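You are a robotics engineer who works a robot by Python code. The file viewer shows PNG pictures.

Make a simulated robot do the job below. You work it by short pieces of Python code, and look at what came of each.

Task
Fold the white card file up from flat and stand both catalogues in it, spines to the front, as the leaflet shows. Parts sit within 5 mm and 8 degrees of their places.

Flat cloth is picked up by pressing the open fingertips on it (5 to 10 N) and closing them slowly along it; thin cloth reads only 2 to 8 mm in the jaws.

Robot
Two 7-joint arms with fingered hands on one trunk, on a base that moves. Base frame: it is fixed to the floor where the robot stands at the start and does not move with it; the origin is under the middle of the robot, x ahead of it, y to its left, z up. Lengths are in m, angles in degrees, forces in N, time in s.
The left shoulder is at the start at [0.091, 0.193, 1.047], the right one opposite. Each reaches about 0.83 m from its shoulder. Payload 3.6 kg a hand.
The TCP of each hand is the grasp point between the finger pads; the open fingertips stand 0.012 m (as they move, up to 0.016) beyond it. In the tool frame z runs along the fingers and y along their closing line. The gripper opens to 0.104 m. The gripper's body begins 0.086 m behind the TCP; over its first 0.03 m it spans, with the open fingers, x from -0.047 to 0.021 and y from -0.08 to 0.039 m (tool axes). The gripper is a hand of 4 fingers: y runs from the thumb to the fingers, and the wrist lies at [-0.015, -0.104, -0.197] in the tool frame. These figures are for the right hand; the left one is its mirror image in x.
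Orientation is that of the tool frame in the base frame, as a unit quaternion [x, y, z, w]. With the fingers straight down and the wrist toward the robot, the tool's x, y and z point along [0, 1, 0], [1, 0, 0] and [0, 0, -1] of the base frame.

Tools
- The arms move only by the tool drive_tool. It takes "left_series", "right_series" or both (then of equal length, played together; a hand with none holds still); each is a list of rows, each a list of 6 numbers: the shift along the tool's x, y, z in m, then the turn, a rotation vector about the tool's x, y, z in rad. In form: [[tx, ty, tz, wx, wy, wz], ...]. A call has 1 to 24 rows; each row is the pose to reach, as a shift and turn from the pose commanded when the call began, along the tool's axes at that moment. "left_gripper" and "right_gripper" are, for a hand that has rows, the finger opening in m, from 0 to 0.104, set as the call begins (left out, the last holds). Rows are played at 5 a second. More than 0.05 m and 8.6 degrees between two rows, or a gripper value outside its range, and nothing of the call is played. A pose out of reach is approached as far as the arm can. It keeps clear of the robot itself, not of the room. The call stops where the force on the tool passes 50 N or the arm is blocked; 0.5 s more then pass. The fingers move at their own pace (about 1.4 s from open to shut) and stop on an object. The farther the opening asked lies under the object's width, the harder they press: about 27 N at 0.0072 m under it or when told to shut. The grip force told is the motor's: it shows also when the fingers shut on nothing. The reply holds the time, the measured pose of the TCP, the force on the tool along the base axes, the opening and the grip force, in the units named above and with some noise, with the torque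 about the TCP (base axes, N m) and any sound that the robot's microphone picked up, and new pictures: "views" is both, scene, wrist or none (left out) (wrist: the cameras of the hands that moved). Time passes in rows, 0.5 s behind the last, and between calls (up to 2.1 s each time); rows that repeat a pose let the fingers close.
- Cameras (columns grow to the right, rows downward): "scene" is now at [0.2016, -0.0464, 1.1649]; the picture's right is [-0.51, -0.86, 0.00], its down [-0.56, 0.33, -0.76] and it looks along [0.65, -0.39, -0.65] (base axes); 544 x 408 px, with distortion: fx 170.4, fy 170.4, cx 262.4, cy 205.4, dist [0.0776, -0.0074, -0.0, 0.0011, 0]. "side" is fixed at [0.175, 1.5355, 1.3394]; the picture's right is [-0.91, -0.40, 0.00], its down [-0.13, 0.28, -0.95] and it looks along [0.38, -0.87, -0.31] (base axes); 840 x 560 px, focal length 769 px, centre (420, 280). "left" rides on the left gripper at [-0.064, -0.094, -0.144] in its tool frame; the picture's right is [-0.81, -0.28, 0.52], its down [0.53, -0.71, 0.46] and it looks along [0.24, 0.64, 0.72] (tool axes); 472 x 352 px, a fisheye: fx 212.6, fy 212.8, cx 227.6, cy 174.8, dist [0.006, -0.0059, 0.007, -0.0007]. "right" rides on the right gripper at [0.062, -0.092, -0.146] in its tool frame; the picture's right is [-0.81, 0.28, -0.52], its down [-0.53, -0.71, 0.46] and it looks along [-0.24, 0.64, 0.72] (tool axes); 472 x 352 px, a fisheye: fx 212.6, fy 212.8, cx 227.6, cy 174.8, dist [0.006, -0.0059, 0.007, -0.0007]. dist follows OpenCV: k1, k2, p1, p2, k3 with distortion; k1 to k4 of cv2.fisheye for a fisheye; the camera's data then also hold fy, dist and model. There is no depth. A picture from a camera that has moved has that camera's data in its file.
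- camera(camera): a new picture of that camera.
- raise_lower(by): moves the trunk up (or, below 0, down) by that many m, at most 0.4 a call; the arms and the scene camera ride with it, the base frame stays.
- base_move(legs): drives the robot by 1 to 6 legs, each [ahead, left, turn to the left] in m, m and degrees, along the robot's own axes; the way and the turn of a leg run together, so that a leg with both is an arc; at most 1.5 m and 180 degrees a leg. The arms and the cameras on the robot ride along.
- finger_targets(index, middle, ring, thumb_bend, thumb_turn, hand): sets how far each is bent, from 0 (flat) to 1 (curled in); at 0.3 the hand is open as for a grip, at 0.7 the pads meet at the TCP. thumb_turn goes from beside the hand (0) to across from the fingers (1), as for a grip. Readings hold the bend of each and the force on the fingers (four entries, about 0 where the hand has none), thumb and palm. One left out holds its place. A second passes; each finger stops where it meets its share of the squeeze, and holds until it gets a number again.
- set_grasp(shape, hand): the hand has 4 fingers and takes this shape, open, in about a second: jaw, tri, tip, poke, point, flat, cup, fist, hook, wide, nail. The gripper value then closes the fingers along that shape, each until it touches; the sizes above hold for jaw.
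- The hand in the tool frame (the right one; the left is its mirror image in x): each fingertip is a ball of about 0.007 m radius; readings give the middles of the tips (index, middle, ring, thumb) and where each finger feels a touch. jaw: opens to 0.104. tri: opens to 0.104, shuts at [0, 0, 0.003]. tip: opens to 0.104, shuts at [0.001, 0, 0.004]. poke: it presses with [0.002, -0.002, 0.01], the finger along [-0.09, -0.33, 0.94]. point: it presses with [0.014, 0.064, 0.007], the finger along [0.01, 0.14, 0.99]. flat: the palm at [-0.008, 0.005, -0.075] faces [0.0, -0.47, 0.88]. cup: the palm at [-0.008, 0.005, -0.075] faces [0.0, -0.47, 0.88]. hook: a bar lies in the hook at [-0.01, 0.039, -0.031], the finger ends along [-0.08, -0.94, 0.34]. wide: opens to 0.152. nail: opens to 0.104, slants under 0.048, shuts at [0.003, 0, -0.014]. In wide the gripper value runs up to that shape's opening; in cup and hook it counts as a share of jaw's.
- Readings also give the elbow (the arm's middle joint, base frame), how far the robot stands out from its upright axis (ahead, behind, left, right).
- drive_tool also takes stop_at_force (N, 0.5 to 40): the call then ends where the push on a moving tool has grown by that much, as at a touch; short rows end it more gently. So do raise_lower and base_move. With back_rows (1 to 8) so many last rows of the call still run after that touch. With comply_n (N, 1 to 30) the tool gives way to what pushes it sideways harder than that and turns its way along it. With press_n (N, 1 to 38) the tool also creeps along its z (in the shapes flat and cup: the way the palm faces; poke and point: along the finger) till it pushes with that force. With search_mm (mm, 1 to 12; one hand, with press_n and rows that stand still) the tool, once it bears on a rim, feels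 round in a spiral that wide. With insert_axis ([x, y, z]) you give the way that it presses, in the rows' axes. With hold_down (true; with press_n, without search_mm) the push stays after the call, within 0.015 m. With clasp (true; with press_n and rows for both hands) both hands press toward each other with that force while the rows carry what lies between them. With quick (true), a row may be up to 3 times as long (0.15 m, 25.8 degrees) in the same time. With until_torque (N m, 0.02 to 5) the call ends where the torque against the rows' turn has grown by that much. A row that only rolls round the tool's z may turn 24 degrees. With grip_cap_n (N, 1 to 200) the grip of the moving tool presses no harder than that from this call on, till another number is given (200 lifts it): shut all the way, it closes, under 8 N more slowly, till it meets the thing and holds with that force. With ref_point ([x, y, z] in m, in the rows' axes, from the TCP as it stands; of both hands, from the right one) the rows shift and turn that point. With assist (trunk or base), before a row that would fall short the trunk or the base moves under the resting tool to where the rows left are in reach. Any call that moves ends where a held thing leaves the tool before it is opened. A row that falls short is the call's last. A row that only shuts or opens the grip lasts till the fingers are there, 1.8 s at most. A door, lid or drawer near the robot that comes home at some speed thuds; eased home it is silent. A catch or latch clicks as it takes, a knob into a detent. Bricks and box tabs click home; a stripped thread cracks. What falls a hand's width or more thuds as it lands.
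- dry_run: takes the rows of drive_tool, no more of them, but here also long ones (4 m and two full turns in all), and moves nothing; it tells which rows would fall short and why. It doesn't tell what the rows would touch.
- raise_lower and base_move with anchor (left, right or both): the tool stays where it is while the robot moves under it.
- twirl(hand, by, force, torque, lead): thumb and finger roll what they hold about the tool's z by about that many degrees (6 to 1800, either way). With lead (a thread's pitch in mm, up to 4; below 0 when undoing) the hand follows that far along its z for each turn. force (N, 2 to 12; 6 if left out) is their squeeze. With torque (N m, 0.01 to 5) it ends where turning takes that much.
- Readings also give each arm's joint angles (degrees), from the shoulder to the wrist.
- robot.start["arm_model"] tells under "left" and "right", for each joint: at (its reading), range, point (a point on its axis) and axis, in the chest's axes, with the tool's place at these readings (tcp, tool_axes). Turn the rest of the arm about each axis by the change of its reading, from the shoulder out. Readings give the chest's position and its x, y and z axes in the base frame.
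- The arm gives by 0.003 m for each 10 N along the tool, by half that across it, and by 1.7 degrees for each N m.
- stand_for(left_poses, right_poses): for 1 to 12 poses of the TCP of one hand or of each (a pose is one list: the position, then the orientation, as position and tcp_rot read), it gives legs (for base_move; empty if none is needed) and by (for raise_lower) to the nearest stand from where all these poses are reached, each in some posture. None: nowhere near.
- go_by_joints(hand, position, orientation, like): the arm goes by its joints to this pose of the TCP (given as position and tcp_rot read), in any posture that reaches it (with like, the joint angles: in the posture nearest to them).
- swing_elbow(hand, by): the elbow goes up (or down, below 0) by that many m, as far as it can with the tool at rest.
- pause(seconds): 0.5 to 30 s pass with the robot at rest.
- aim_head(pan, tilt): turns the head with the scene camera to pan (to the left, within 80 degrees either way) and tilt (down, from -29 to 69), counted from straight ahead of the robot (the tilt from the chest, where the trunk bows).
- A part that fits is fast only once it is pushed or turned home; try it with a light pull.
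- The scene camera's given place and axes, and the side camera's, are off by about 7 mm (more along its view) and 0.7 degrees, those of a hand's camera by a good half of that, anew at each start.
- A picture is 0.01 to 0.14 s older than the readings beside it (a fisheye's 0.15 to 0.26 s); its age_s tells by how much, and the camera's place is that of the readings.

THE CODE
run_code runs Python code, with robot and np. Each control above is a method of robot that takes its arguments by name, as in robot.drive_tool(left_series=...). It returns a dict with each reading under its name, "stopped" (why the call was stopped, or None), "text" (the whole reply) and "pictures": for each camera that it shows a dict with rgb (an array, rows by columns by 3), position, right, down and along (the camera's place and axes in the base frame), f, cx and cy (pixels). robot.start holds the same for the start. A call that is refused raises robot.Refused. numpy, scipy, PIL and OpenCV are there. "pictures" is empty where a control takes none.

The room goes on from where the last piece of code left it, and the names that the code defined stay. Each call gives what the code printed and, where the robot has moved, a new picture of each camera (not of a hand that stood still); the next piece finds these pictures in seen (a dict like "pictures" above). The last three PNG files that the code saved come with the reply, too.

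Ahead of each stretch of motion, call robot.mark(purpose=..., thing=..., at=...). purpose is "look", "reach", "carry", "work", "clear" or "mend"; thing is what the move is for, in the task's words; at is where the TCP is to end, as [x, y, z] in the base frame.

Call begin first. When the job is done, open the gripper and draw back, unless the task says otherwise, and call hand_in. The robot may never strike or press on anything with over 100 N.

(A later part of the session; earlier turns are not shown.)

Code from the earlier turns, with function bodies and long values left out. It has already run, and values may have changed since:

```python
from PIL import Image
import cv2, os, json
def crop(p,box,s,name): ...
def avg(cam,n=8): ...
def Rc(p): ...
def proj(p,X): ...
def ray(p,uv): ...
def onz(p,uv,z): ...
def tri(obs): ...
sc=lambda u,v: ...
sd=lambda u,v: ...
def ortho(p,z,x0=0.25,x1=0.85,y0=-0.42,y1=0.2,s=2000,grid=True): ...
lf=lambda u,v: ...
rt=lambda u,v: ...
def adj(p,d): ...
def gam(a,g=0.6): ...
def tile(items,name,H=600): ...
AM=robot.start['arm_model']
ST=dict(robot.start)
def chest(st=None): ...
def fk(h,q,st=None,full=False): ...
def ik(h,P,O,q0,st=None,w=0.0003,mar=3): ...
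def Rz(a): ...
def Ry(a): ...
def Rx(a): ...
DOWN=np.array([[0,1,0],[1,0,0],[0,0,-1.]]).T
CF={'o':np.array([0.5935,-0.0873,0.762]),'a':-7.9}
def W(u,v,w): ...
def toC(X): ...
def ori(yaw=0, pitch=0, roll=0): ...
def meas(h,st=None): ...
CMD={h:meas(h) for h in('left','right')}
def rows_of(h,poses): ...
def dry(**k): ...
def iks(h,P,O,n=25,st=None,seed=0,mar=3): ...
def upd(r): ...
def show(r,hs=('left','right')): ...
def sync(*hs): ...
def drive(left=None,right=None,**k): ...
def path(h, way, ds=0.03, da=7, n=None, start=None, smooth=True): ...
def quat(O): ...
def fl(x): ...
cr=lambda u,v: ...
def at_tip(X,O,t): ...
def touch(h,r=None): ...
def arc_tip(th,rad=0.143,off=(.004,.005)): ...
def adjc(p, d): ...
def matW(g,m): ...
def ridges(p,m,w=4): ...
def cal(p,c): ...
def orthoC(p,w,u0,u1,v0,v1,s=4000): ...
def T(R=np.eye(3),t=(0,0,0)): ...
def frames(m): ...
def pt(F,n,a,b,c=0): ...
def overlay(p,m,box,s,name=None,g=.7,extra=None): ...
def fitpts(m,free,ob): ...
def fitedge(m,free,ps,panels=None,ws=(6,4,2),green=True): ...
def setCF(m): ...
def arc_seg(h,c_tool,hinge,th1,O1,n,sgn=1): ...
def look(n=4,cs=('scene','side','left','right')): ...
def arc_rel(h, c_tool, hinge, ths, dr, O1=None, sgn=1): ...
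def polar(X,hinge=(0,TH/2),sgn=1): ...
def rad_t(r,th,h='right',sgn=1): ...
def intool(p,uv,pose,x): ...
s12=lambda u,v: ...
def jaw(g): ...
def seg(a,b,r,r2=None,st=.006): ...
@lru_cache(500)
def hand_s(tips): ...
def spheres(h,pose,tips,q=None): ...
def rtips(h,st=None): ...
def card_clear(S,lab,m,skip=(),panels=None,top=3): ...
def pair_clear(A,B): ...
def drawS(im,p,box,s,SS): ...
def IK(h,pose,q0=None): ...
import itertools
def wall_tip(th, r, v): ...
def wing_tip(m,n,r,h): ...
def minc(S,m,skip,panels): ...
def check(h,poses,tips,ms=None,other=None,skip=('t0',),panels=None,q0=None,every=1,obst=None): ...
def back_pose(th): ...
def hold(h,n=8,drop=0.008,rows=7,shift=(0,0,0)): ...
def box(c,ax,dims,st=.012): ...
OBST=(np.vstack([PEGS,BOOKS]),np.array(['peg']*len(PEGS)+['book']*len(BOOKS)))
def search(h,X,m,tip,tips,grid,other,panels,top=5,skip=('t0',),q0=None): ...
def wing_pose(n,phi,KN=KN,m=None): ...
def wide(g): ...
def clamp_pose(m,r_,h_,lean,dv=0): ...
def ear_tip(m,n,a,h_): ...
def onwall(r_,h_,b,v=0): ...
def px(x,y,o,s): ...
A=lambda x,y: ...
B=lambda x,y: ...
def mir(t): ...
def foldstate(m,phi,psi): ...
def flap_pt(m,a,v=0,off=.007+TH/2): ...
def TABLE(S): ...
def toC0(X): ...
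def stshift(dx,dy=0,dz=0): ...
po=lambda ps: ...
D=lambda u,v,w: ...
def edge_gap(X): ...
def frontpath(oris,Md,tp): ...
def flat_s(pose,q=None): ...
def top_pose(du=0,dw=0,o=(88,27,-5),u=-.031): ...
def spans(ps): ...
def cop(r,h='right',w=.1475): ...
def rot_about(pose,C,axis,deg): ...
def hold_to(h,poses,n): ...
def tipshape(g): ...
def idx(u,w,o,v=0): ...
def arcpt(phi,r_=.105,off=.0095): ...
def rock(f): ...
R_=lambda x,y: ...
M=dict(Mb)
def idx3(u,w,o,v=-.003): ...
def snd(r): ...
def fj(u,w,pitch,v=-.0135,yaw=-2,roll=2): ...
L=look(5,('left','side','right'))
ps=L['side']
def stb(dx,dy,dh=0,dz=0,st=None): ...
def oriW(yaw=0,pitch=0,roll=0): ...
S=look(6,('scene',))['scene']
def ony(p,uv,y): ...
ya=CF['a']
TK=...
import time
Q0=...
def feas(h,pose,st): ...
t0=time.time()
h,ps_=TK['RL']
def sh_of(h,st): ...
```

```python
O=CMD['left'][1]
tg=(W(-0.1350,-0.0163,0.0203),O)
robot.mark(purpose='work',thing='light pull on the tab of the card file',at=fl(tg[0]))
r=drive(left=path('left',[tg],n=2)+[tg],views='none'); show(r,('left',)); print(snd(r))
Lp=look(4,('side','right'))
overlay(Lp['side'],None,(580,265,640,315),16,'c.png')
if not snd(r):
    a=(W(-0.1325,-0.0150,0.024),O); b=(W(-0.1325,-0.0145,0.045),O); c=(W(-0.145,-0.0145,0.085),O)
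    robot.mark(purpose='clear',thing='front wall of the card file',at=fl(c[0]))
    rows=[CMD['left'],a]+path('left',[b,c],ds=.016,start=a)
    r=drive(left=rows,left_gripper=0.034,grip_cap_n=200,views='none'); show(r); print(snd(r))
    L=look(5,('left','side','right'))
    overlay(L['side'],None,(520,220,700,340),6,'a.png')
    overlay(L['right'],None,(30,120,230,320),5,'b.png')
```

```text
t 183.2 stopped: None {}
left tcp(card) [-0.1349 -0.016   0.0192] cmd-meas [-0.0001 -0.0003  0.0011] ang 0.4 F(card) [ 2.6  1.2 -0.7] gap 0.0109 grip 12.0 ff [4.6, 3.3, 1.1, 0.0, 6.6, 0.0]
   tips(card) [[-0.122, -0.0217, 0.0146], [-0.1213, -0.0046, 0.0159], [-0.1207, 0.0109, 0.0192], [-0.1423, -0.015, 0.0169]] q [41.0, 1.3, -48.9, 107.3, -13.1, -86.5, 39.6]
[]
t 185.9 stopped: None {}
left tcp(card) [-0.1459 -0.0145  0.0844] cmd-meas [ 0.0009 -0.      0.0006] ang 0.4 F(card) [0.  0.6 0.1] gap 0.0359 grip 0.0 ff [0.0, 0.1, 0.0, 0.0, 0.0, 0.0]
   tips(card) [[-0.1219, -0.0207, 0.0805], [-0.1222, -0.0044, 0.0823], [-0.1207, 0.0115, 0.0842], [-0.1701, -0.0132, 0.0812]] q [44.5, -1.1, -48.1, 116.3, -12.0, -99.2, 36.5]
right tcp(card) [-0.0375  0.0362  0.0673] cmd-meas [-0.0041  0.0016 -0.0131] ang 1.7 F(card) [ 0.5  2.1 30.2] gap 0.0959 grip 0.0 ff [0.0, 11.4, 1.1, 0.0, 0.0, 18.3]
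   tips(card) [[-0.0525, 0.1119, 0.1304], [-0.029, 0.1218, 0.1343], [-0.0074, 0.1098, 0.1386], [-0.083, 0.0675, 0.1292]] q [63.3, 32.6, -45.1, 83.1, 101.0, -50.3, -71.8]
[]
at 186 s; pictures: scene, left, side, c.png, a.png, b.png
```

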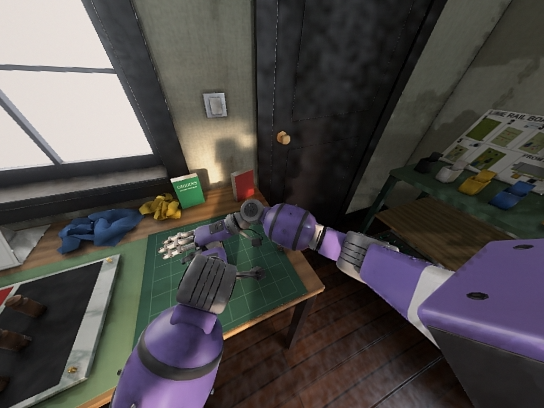

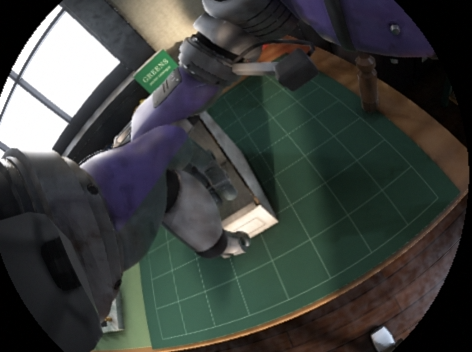

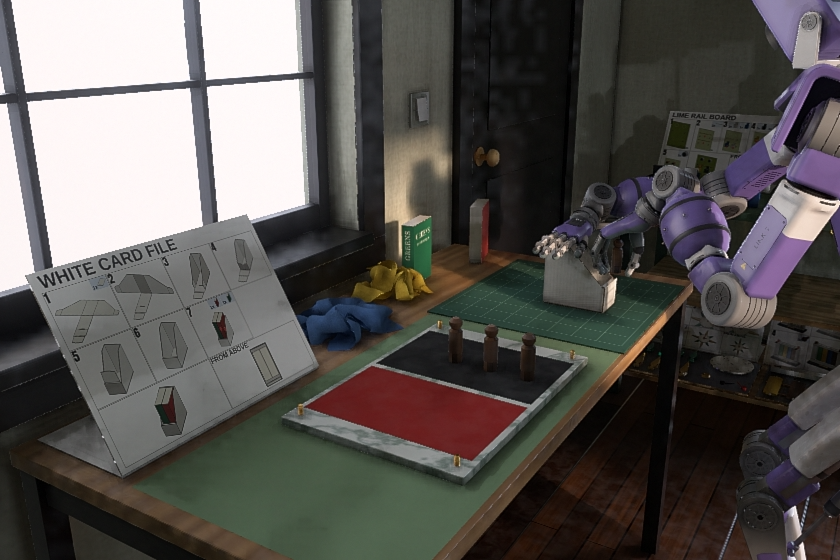

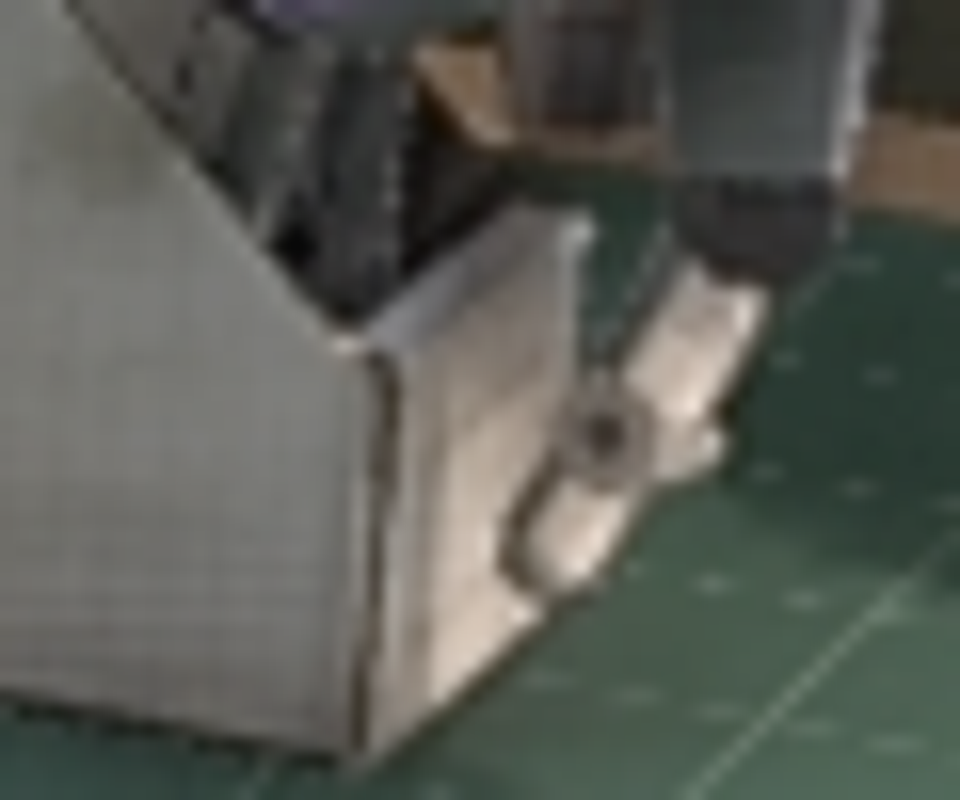

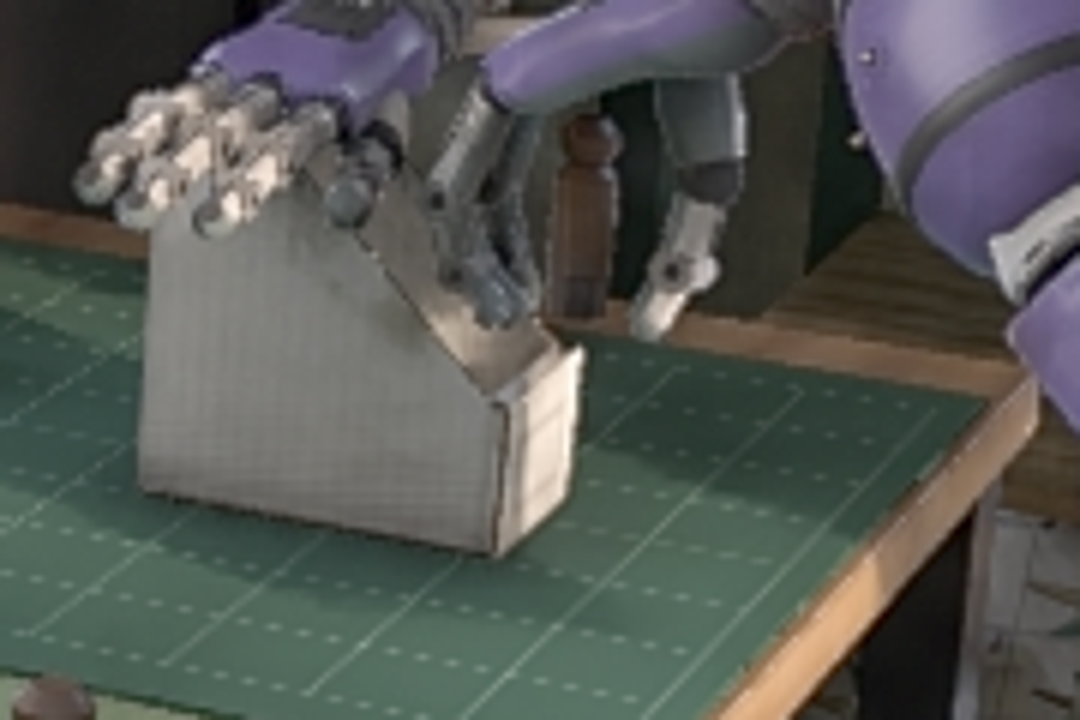

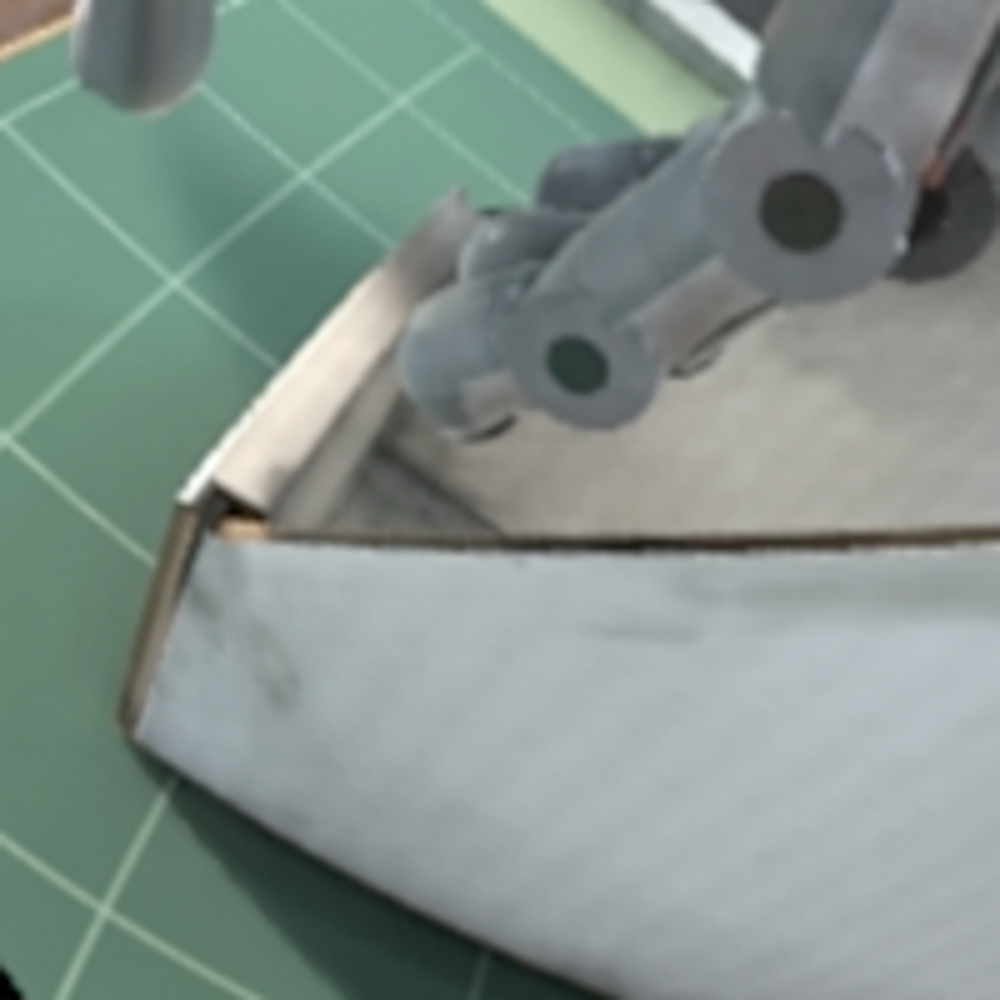

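```python
p0,O0=meas('right'); Oc=CMD['right'][1]
a=(p0+[0,0,.002],Oc); b=(p0+[0,0,.035],Oc)
robot.mark(purpose='clear',thing='top edges of the card file',at=fl(b[0]))
rows=path('right',[a],n=3)+path('right',[b],n=2,start=a)
r=drive(right=rows,views='none'); show(r); print(snd(r))
L=look(5)
overlay(L['side'],None,(520,220,700,340),6,'a.png')
overlay(L['right'],None,(30,120,380,352),3,'b.png')
overlay(L['left'],None,(150,90,330,270),5,'c.png')
```

```text
t 187.5 stopped: None {}
left tcp(card) [-0.143  -0.0146  0.0842] cmd-meas [-0.002   0.0001  0.0008] ang 0.4 F(card) [ 0.4 -0.7  0.3] gap 0.0359 grip 0.1 ff [0.1, 0.1, 0.0, 0.0, 0.1, 0.0]
   tips(card) [[-0.119, -0.0208, 0.0802], [-0.1194, -0.0045, 0.082], [-0.1179, 0.0114, 0.084], [-0.1673, -0.0133, 0.0811]] q [44.6, -1.1, -48.1, 116.3, -12.0, -99.3, 36.4]
right tcp(card) [-0.0377  0.0346  0.0998] cmd-meas [0.0002 0.0016 0.0025] ang 0.2 F(card) [-0.2 -0.1 -1.2] gap 0.0959 grip 0.0 ff [0.0, 0.1, 0.0, 0.0, 0.1, 0.1]
   tips(card) [[-0.0522, 0.1085, 0.1651], [-0.0287, 0.1175, 0.1691], [-0.0076, 0.1069, 0.1706], [-0.0825, 0.064, 0.163]] q [64.4, 34.2, -43.3, 86.7, 101.7, -51.9, -67.8]
[]
at 187 s; pictures: scene, right, side, a.png, b.png, c.png
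```

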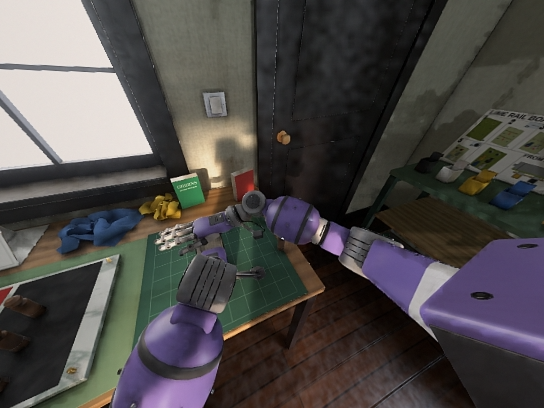

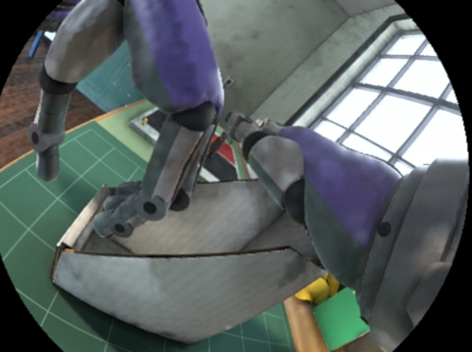

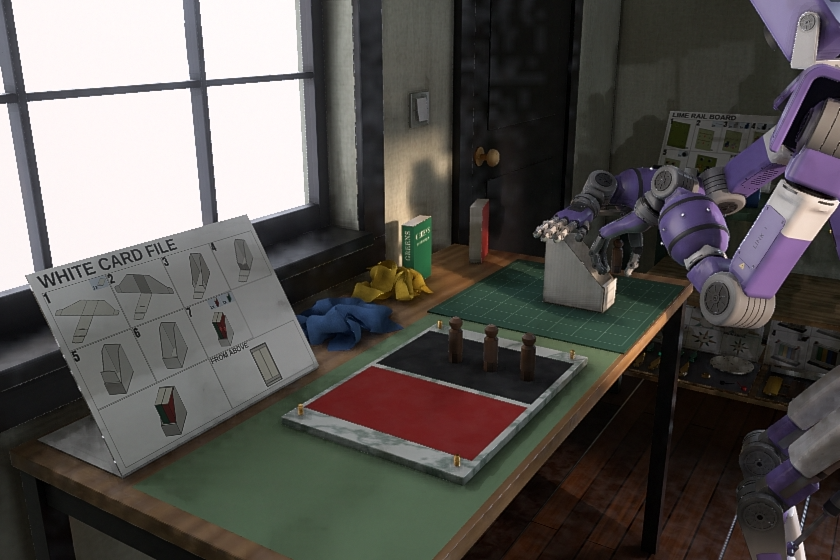

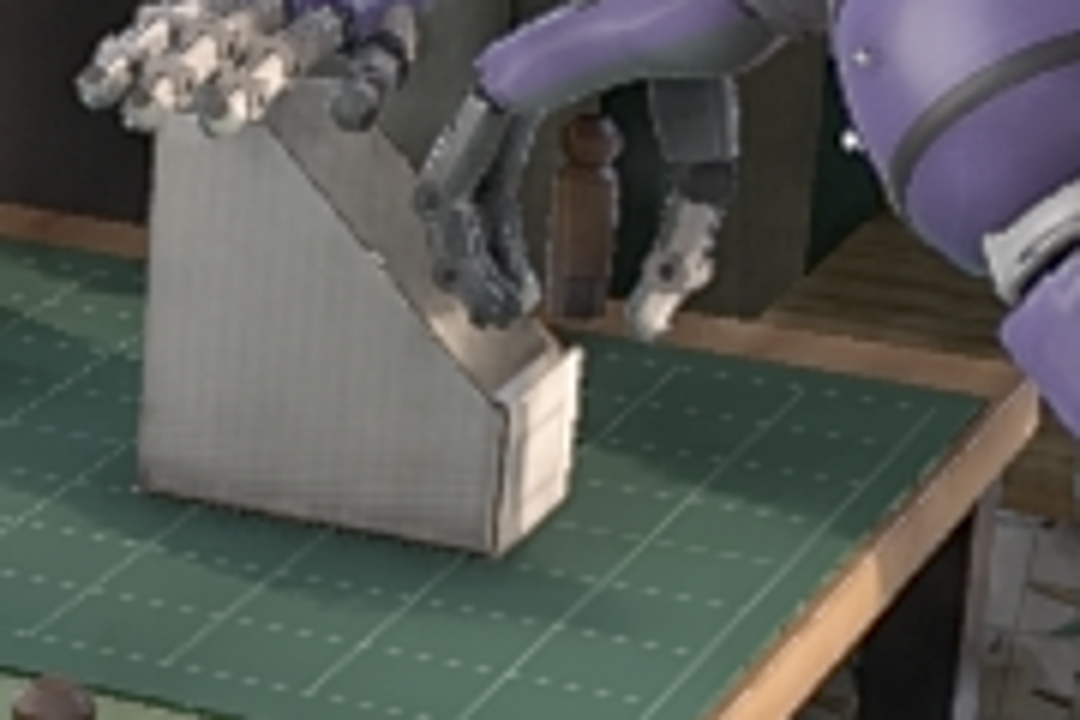

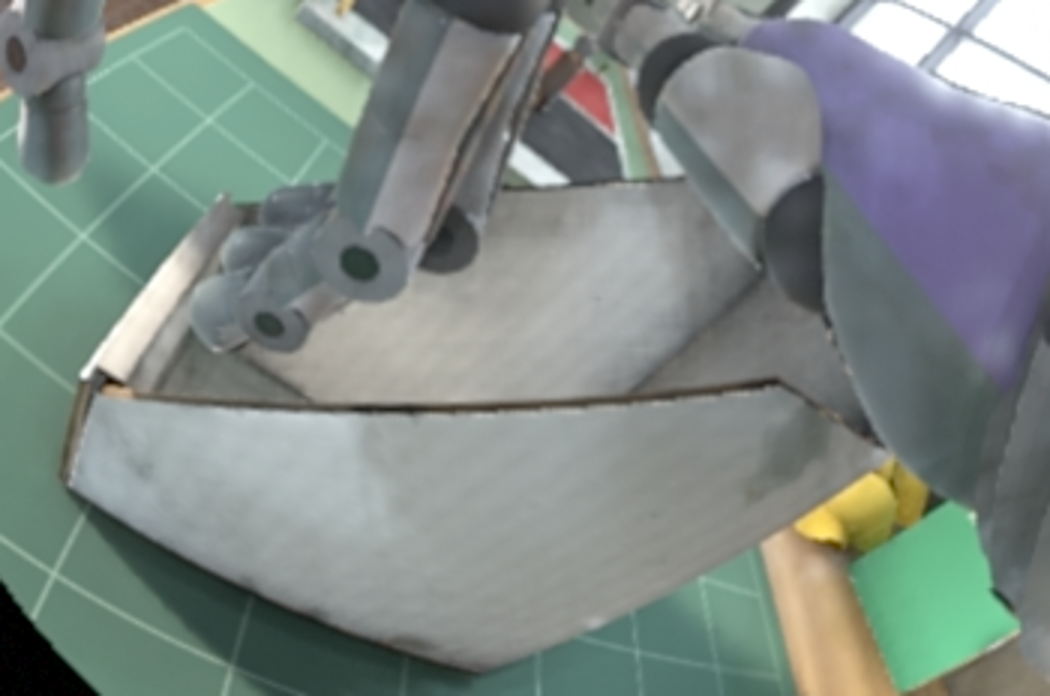

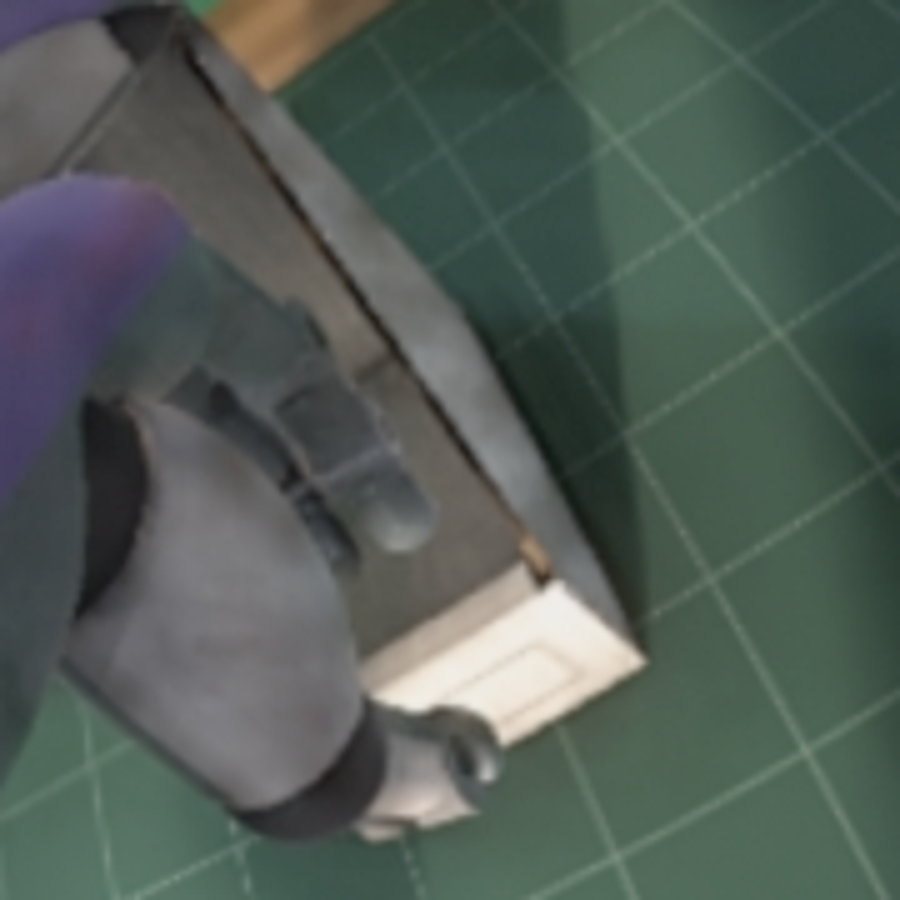

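```python
M.update(back=90.5,sL=89.7,sR=90,eL=90,eR=90,front=90,r1=90,r2=90)
def chain(h,poses,st=None,q0=None,mar=2,pr=True,every=1):
    q=np.array(ST[h+'_joint angles'] if q0 is None else q0,float); out=[]
    for i,p_ in enumerate(poses):
        q,e,a,pts=ik(h,p_[0],p_[1],q,st,mar=mar); out.append((q,pts,e,a))
        if pr and (i%every==0 or i==len(poses)-1 or e>.002 or a>1): print(i,'OK' if e<.002 and a<1 else 'NO %.3f %.1f'%(e,a),q.round(0).astype(int),'elb',pts[3].round(2),'d',np.linalg.norm(pts[5]-pts[1]).round(3))
    return out
DX=.155
pr=CMD['right']; 
w1=(W(-.03,.03,.17),ori(75,20,-3)); w2=(np.array([.62,-.06,.985]),oriW(35,6)); w3=(np.array([.87-DX,-.072,.975]),oriW(-1,0))
RR=path('right',[w1,w2,w3],ds=.035,da=7)
pl=CMD['left']; l1=(W(-.17,0.0,.11),ori(-3,5,0)); l2=(np.array([.36,.12,.93]),oriW(-8,15)); l3=(np.array([.37,.24,.97]),oriW(0,20))
LL=path('left',[l1,l2,l3],n=len(RR)-2); LL+= [LL[-1]]*2
print(len(RR))
cr=chain('right',RR,every=3); cl=chain('left',LL,every=3)
def arm_s(S,pts):
    w,e=pts[5],pts[3]; A=np.vstack([seg(w+(e-w)*.3,w+(e-w)*.6,.06),seg(w+(e-w)*.6,e,.045,.055),seg(e,pts[2],.055)])
    return np.vstack([S[0],A]),np.r_[S[1],['arm']*len(A)]
for i in range(len(RR)):
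    A=arm_s(flat_s(RR[i]),cr[i][1]); B=arm_s(spheres('left',LL[i],jaw(.05)),cl[i][1])
    print(i,pair_clear(A,B),card_clear(*A,M,top=1),card_clear(*B,M,top=1),pair_clear(B,OBST)[0],pair_clear(A,OBST)[0])
sA=stb(DX,0)
g0=(np.array([.87,-.072,.975]),oriW(-1)); g1=(np.array([.898,-.070,.902]),oriW(-1))
GP=[g0,g1,(np.array([.885,-.07,.95]),oriW(0)),(np.array([.75,-.06,1.04]),oriW(25)),(np.array([.62,-.05,1.075]),oriW(60)),(W(-.072,.017,.31),oriW(ya+90)),(W(-.072,.017,.22),oriW(ya+90)),(W(-.072,.017,.143),oriW(ya+90))]
_=chain('right',GP,sA,cr[-1][0])
```

```text
13
0 OK [ 68  37 -45  94  92 -50 -49] elb [ 0.26 -0.36  0.99] d 0.451
3 OK [ 78  37 -47 100  70 -58 -12] elb [ 0.28 -0.36  1.03] d 0.429
6 OK [ 88  31 -49  94  57 -70  10] elb [ 0.32 -0.33  1.06] d 0.454
9 OK [ 93  23 -52  81  45 -75  25] elb [ 0.35 -0.29  1.08] d 0.496
12 OK [100  12 -54  58  36 -77  37] elb [ 0.37 -0.23  1.1 ] d 0.553
0 OK [  43    2  -50  126  -14 -102   35] elb [0.17 0.18 0.88] d 0.326
3 NO 0.009 1.5 [ 22  -9 -30 142 -23 -95   4] elb [0.06 0.13 0.87] d 0.252
4 NO 0.027 5.1 [ 19 -21 -23 142 -27 -93 -10] elb [0.05 0.07 0.89] d 0.252
5 NO 0.044 8.8 [ 24 -21 -17 142 -25 -98 -13] elb [0.08 0.07 0.89] d 0.252
6 NO 0.057 12.4 [  31  -21   -6  142  -17 -106  -19] elb [0.12 0.08 0.89] d 0.252
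7 NO 0.060 14.1 [  39  -21   10  142   -6 -113  -27] elb [0.16 0.08 0.9 ] d 0.252
8 NO 0.060 15.0 [ 41  64 -20 142  44 -73  49] elb [0.13 0.47 1.04] d 0.252
9 NO 0.056 14.9 [ 96  90 -83 142  42 -46  64] elb [0.1  0.5  1.17] d 0.252
10 NO 0.051 14.0 [ 97  98 -85 142  42 -38  61] elb [0.05 0.5  1.19] d 0.252
11 NO 0.051 14.0 [ 98  98 -86 142  42 -38  61] elb [0.05 0.5  1.19] d 0.252
12 NO 0.051 14.0 [ 98  98 -86 142  42 -38  61] elb [0.05 0.5  1.19] d 0.252
0 (46, 'th', 'f2') [('sR', (48, 'th'))] [('sL', (28, 't2'))] 211 112
1 (72, 'th', 'f1') [('sL', (74, 'th'))] [('sL', (43, 't1'))] 240 141
2 (100, 'th', 'f0') [('sL', (87, 'th'))] [('sL', (58, 't0'))] 271 158
3 (133, 'th', 'f0') [('back', (96, 'f0'))] [('mat', (53, 'arm'))] 302 165
4 (166, 'th', 'f0') [('back', (106, 'th'))] [('mat', (72, 'arm'))] 298 173
5 (193, 'cam', 'palm') [('back', (115, 'th'))] [('mat', (70, 'arm'))] 275 181
6 (221, 'cam', 'palm') [('back', (128, 'th'))] [('mat', (72, 'arm'))] 253 191
7 (242, 'cam', 'palm') [('back', (139, 'th'))] [('mat', (79, 'arm'))] 229 187
8 (261, 'cam', 'palm') [('back', (148, 'th'))] [('mat', (164, 't3'))] 208 168
9 (282, 'cam', 'palm') [('back', (156, 'th'))] [('mat', (173, 't3'))] 189 148
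10 (305, 'cam', 'f0') [('back', (166, 'th'))] [('mat', (183, 't3'))] 174 130
11 (309, 'cam', 'f0') [('back', (174, 'th'))] [('mat', (183, 't3'))] 174 114
12 (317, 'cam', 'f0') [('sR', (176, 'arm'))] [('mat', (183, 't3'))] 174 100
0 OK [100  12 -54  58  36 -77  37] elb [ 0.53 -0.23  1.1 ] d 0.553
1 OK [ 99   4 -56  38  34 -62  32] elb [ 0.53 -0.19  1.1 ] d 0.586
2 OK [100   9 -55  50  36 -71  34] elb [ 0.53 -0.22  1.1 ] d 0.568
3 OK [ 93  23 -43  95  49 -93  23] elb [ 0.5  -0.3   1.08] d 0.449
4 OK [ 89  29 -34 115  74 -99   7] elb [ 0.48 -0.33  1.07] d 0.372
5 OK [  85   30  -31  132   91 -101    5] elb [ 0.47 -0.34  1.05] d 0.296
6 OK [ 70  36 -35 136  79 -93  -5] elb [ 0.42 -0.36  1.  ] d 0.281
7 OK [ 59  39 -40 134  69 -84 -14] elb [ 0.38 -0.37  0.97] d 0.291
at 187 s; pictures: none, as the robot has not moved
```

```python
l1=(W(-.155,0.01,.12),ori(-2,3,0)); l2=(np.array([.46,.09,.93]),oriW(-4,5)); l3=(np.array([.49,.21,.98]),oriW(0,5))
LL=path('left',[l1,l2,l3],n=len(RR)-2); LL=[CMD['left']]+LL+[LL[-1]]
cl=chain('left',LL,every=3)
for i in range(len(RR)):
    A=arm_s(flat_s(RR[i]),cr[i][1]); B=arm_s(spheres('left',LL[i],jaw(.04)),cl[i][1])
    print(i,pair_clear(A,B),card_clear(*B,M,top=1),pair_clear(B,OBST)[0])
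B2=(B[0]+[DX,0,0,0],B[1]); print('after base',pair_clear(B2,OBST)); A2=(A[0]+[DX,0,0,0],A[1]); print(pair_clear(A2,OBST),card_clear(*A2,M,top=1))
print(dry(left=LL,right=RR))
```

```text
0 OK [  44   -1  -48  117  -12 -100   37] elb [0.18 0.16 0.89] d 0.363
3 OK [  46    5  -40  130   -7 -107   31] elb [0.19 0.2  0.89] d 0.309
6 OK [  48   11  -27  134    2 -108   27] elb [0.2  0.24 0.9 ] d 0.29
9 OK [  51   17  -13  134   14 -111   22] elb [0.21 0.28 0.91] d 0.29
12 OK [  53   21   -4  131   20 -111   18] elb [0.22 0.3  0.93] d 0.302
0 (32, 'th', 'palm') [('sR', (9, 't0'))] 194
1 (47, 'th', 'palm') [('sL', (22, 't2'))] 213
2 (61, 'th', 'palm') [('sL', (31, 't1'))] 238
3 (74, 'th', 'f0') [('sL', (36, 't0'))] 265
4 (93, 'th', 'palm') [('sL', (50, 't0'))] 275
5 (115, 'th', 'palm') [('sL', (71, 't0'))] 266
6 (139, 'th', 'palm') [('mat', (80, 'arm'))] 257
7 (157, 'cam', 'cam') [('mat', (84, 'arm'))] 248
8 (170, 'cam', 'cam') [('mat', (90, 'arm'))] 229
9 (184, 'cam', 'palm') [('mat', (96, 'arm'))] 209
10 (198, 'cam', 'palm') [('mat', (103, 'arm'))] 191
11 (212, 'cam', 'palm') [('mat', (110, 'arm'))] 176
12 (213, 'cam', 'palm') [('mat', (110, 'arm'))] 176
after base (91, 'arm', 'peg')
(92, 'f0', 'book') [('back', (176, 'arm'))]
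every row is in reach
left fingertips at the last pose, as now bent (base frame): [[0.515, 0.204, 0.977], [0.514, 0.22, 0.978], [0.514, 0.236, 0.98], [0.466, 0.209, 0.973]]
right fingertips at the last pose, as now bent (base frame): [[0.81, -0.063, 0.997], [0.819, -0.086, 0.993], [0.811, -0.108, 0.997], [0.77, -0.034, 1.02]]
{'stopped': None, 'text': 'every row is in reach\nleft fingertips at the last pose, as now bent (base frame): [[0.515, 0.204, 0.977], [0.514, 0.22, 0.978], [0.514, 0.236, 0.98], [0.466, 0.209, 0.973]]\nright fingertips at the last pose, as now bent (base frame): [[0.81, -0.063, 0.997], [0.819, -0.086, 0.993], [0.811, -0.108, 0.997], [0.77, -0.034, 1.02]]', 'every row is in reach': '', 'left fingertips at the last pose, as now bent (base frame)': [[0.515, 0.204, 0.977], [0.514, 0.22, 0.978], [0.514, 0.236, 0.98], [0.466, 0.209, 0.973]], 'right fingertips at the last pose, as now bent (base frame)': [[0.81, -0.063, 0.997], [0.819, -0.086, 0.993], [0.811, -0.108, 0.997], [0.77, -0.034, 1.02]], 'pictures': {}}
at 187 s; pictures: scene, side
```

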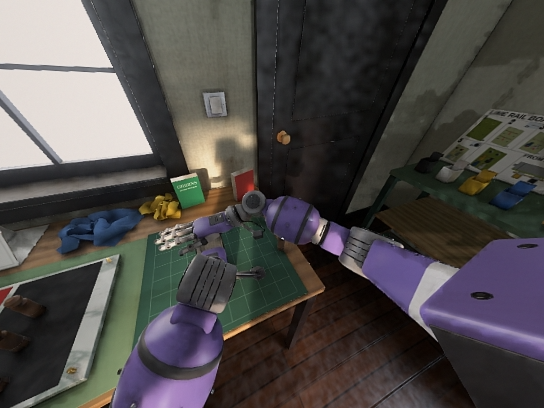

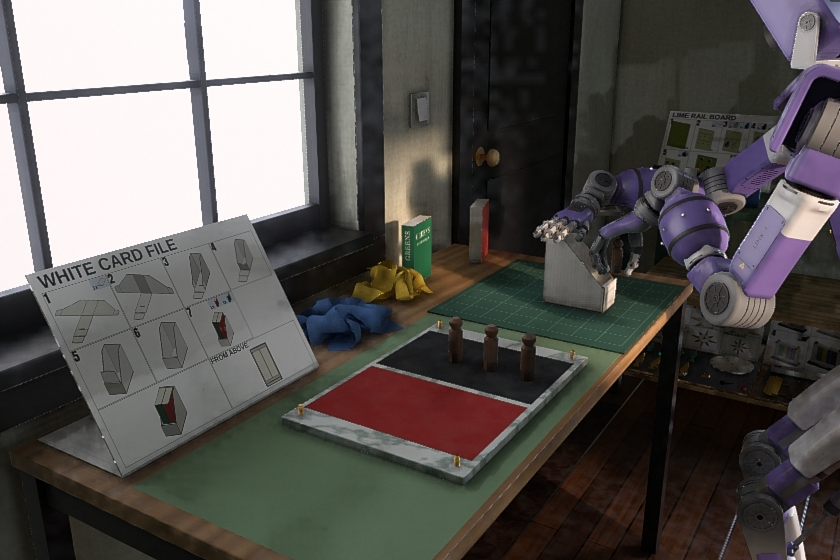

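```python
robot.mark(purpose='reach',thing='green catalogue',at=fl(RR[-1][0]))
r=drive(left=LL,right=RR,views='none'); show(r)
r=upd(robot.set_grasp(shape='tri',hand='right')); print(r['right_fingertips'],r['right_bend'],r['right_finger_gap'])
L=look(5)
ps=L['side']
print('table back edge',onz(ps,np.array([px(380,575,(390,190),9),px(560,490,(390,190),9)]),.761).round(3))
overlay(L['right'],None,(0,0,472,352),2.2,'a.png')
overlay(L['scene'],M,(160,200,300,330),7,'b.png')
overlay(L['side'],M,(520,220,700,340),6,'c.png')
```

```text
t 191.3 stopped: None {}
left tcp(card) [-0.1138  0.2655  0.2167] cmd-meas [-0.      0.0018 -0.0005] ang 0.1 F(card) [-0.2 -0.5 -0.3] gap 0.0359 grip 0.2 ff [0.0, 0.0, 0.1, 0.1, 0.0, 0.0]
   tips(card) [[-0.0889, 0.2631, 0.2145], [-0.0918, 0.2791, 0.2163], [-0.0929, 0.295, 0.2182], [-0.1377, 0.2632, 0.2118]] q [54.4, 28.7, -9.6, 131.1, 26.0, -108.0, 26.5]
right tcp(card) [0.1441 0.0139 0.2095] cmd-meas [0.0014 0.0026 0.0017] ang 0.2 F(card) [-1.3 -0.5  0.3] gap 0.0959 grip 0.0 ff [0.0, 0.1, 0.1, 0.0, 0.0, 0.0]
   tips(card) [[0.2381, 0.0369, 0.2331], [0.2507, 0.015, 0.2296], [0.2446, -0.0075, 0.2335], [0.195, 0.0598, 0.256]] q [100.8, 12.6, -56.4, 58.9, 37.1, -76.0, 37.8]
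[[0.0095, 0.0599, 0.0023], [-0.0093, 0.0597, 0.0044], [-0.0251, -0.0075, -0.0524], [0.0098, -0.0531, 0.0037]] [0.3, 0.29, 0.93, 0.34, 0.91] 0.0959
table back edge [[ 0.952 -0.298  0.761]
 [ 0.938 -0.408  0.761]]
at 192 s; pictures: scene, right, left, side, a.png, b.png, c.png
```

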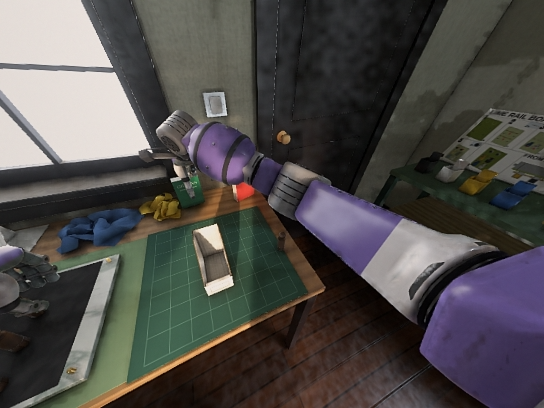

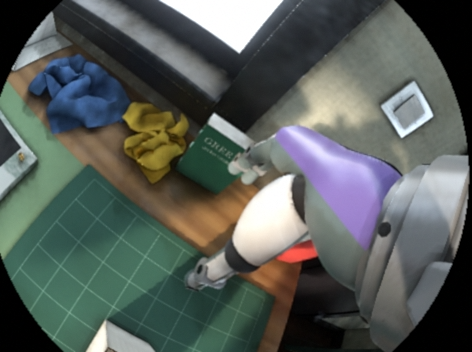

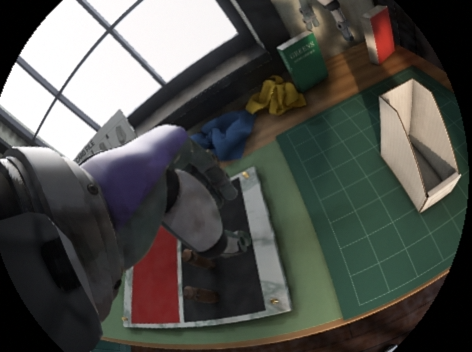

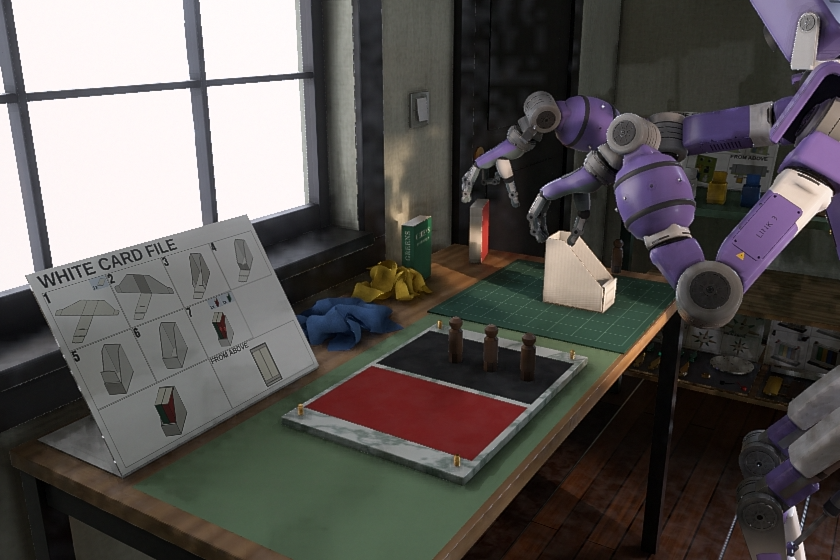

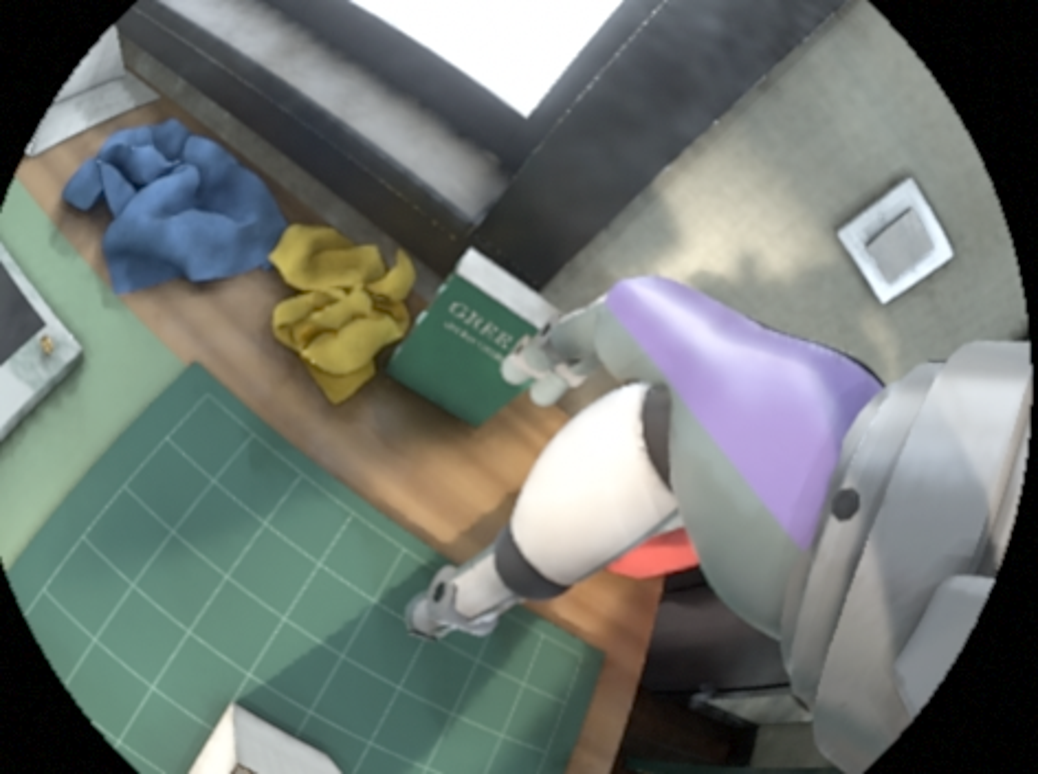

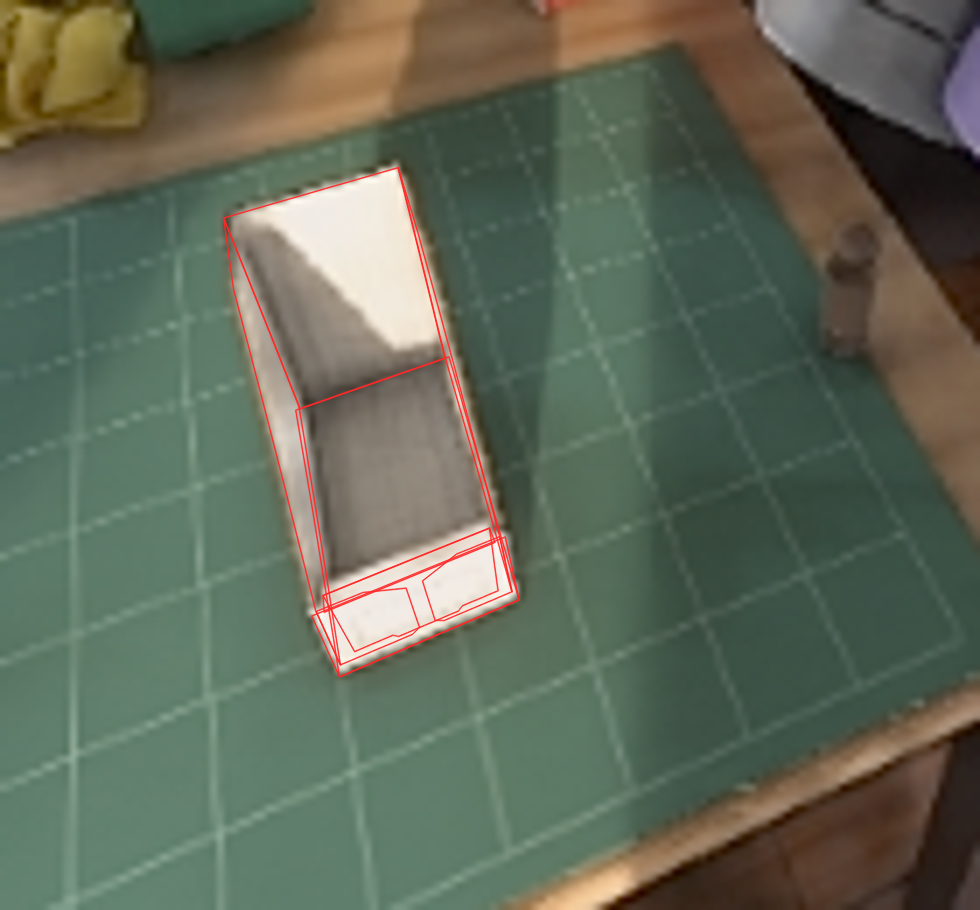

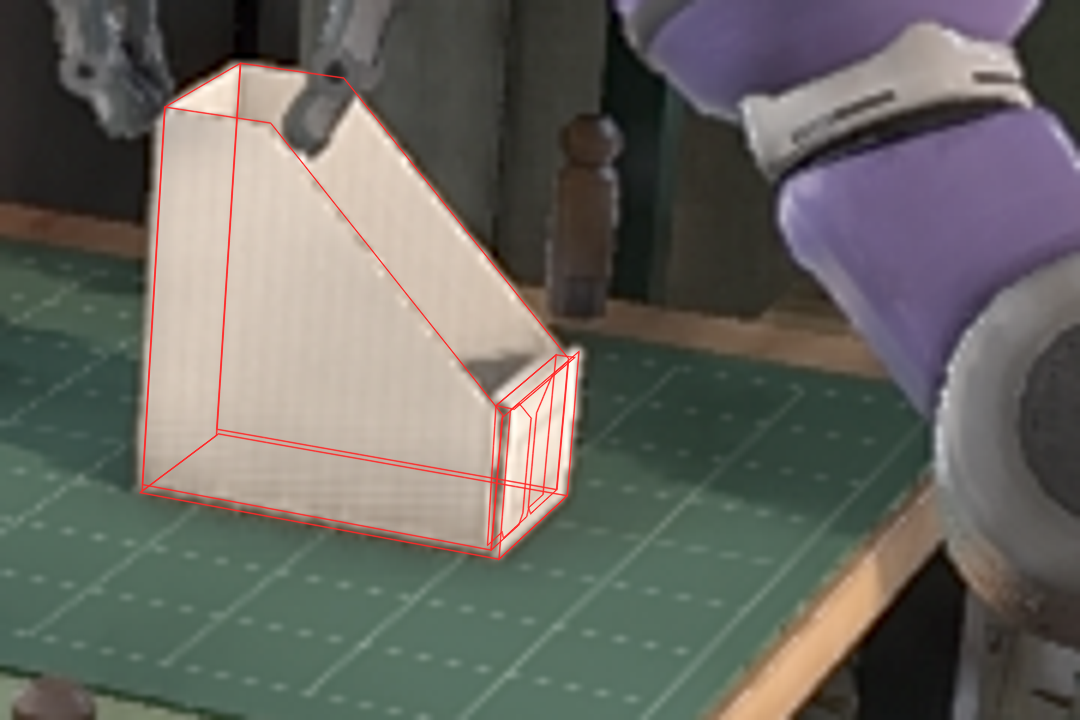

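```python
L0=look(8)
def boxpts(b):
    # book: centre (x,y), yaw = direction spine->fore edge; optional tilt
    R=b.get('R'); R=Rz(b['yaw']) if R is None else R
    c=np.array([b['x'],b['y'],b['z']+b['H']/2])
    return {(i,j,k):c+R@np.array([i*b['D']/2,j*b['T']/2,k*b['H']/2]) for i in(-1,1) for j in(-1,1) for k in(-1,1)}
def drawbox(p,bs,bx,s,name=None,g=.7,m=None,col=(0,255,255)):
    im=overlay(p,m,bx,s,None,g); f=lambda X:((proj(p,X)+.5-bx[:2])*s)
    for b in bs:
        C=boxpts(b)
        for k1,k2 in itertools.combinations(C,2):
            if sum(a!=c for a,c in zip(k1,k2))==1: cv2.polylines(im,[(f(np.linspace(C[k1],C[k2],8))*8).astype(np.int32)],False,col,1,cv2.LINE_AA,3)
    if name: Image.fromarray(im).save(name)
    return im
BG=dict(x=.898,y=-.078,yaw=-91,z=.761,D=.103,T=.029,H=.146); BR=dict(x=.826,y=-.317,yaw=98,z=.761,D=.103,T=.031,H=.146)
drawbox(L0['right'],[BG],(165,105,275,205),9,'a.png')
drawbox(L0['left'],[BG,BR],(265,0,405,100),7.5,'b.png')
drawbox(L0['side'],[BG,BR],(390,190,510,290),9,'c.png')
```

```text
at 192 s; pictures: a.png, b.png, c.png
```

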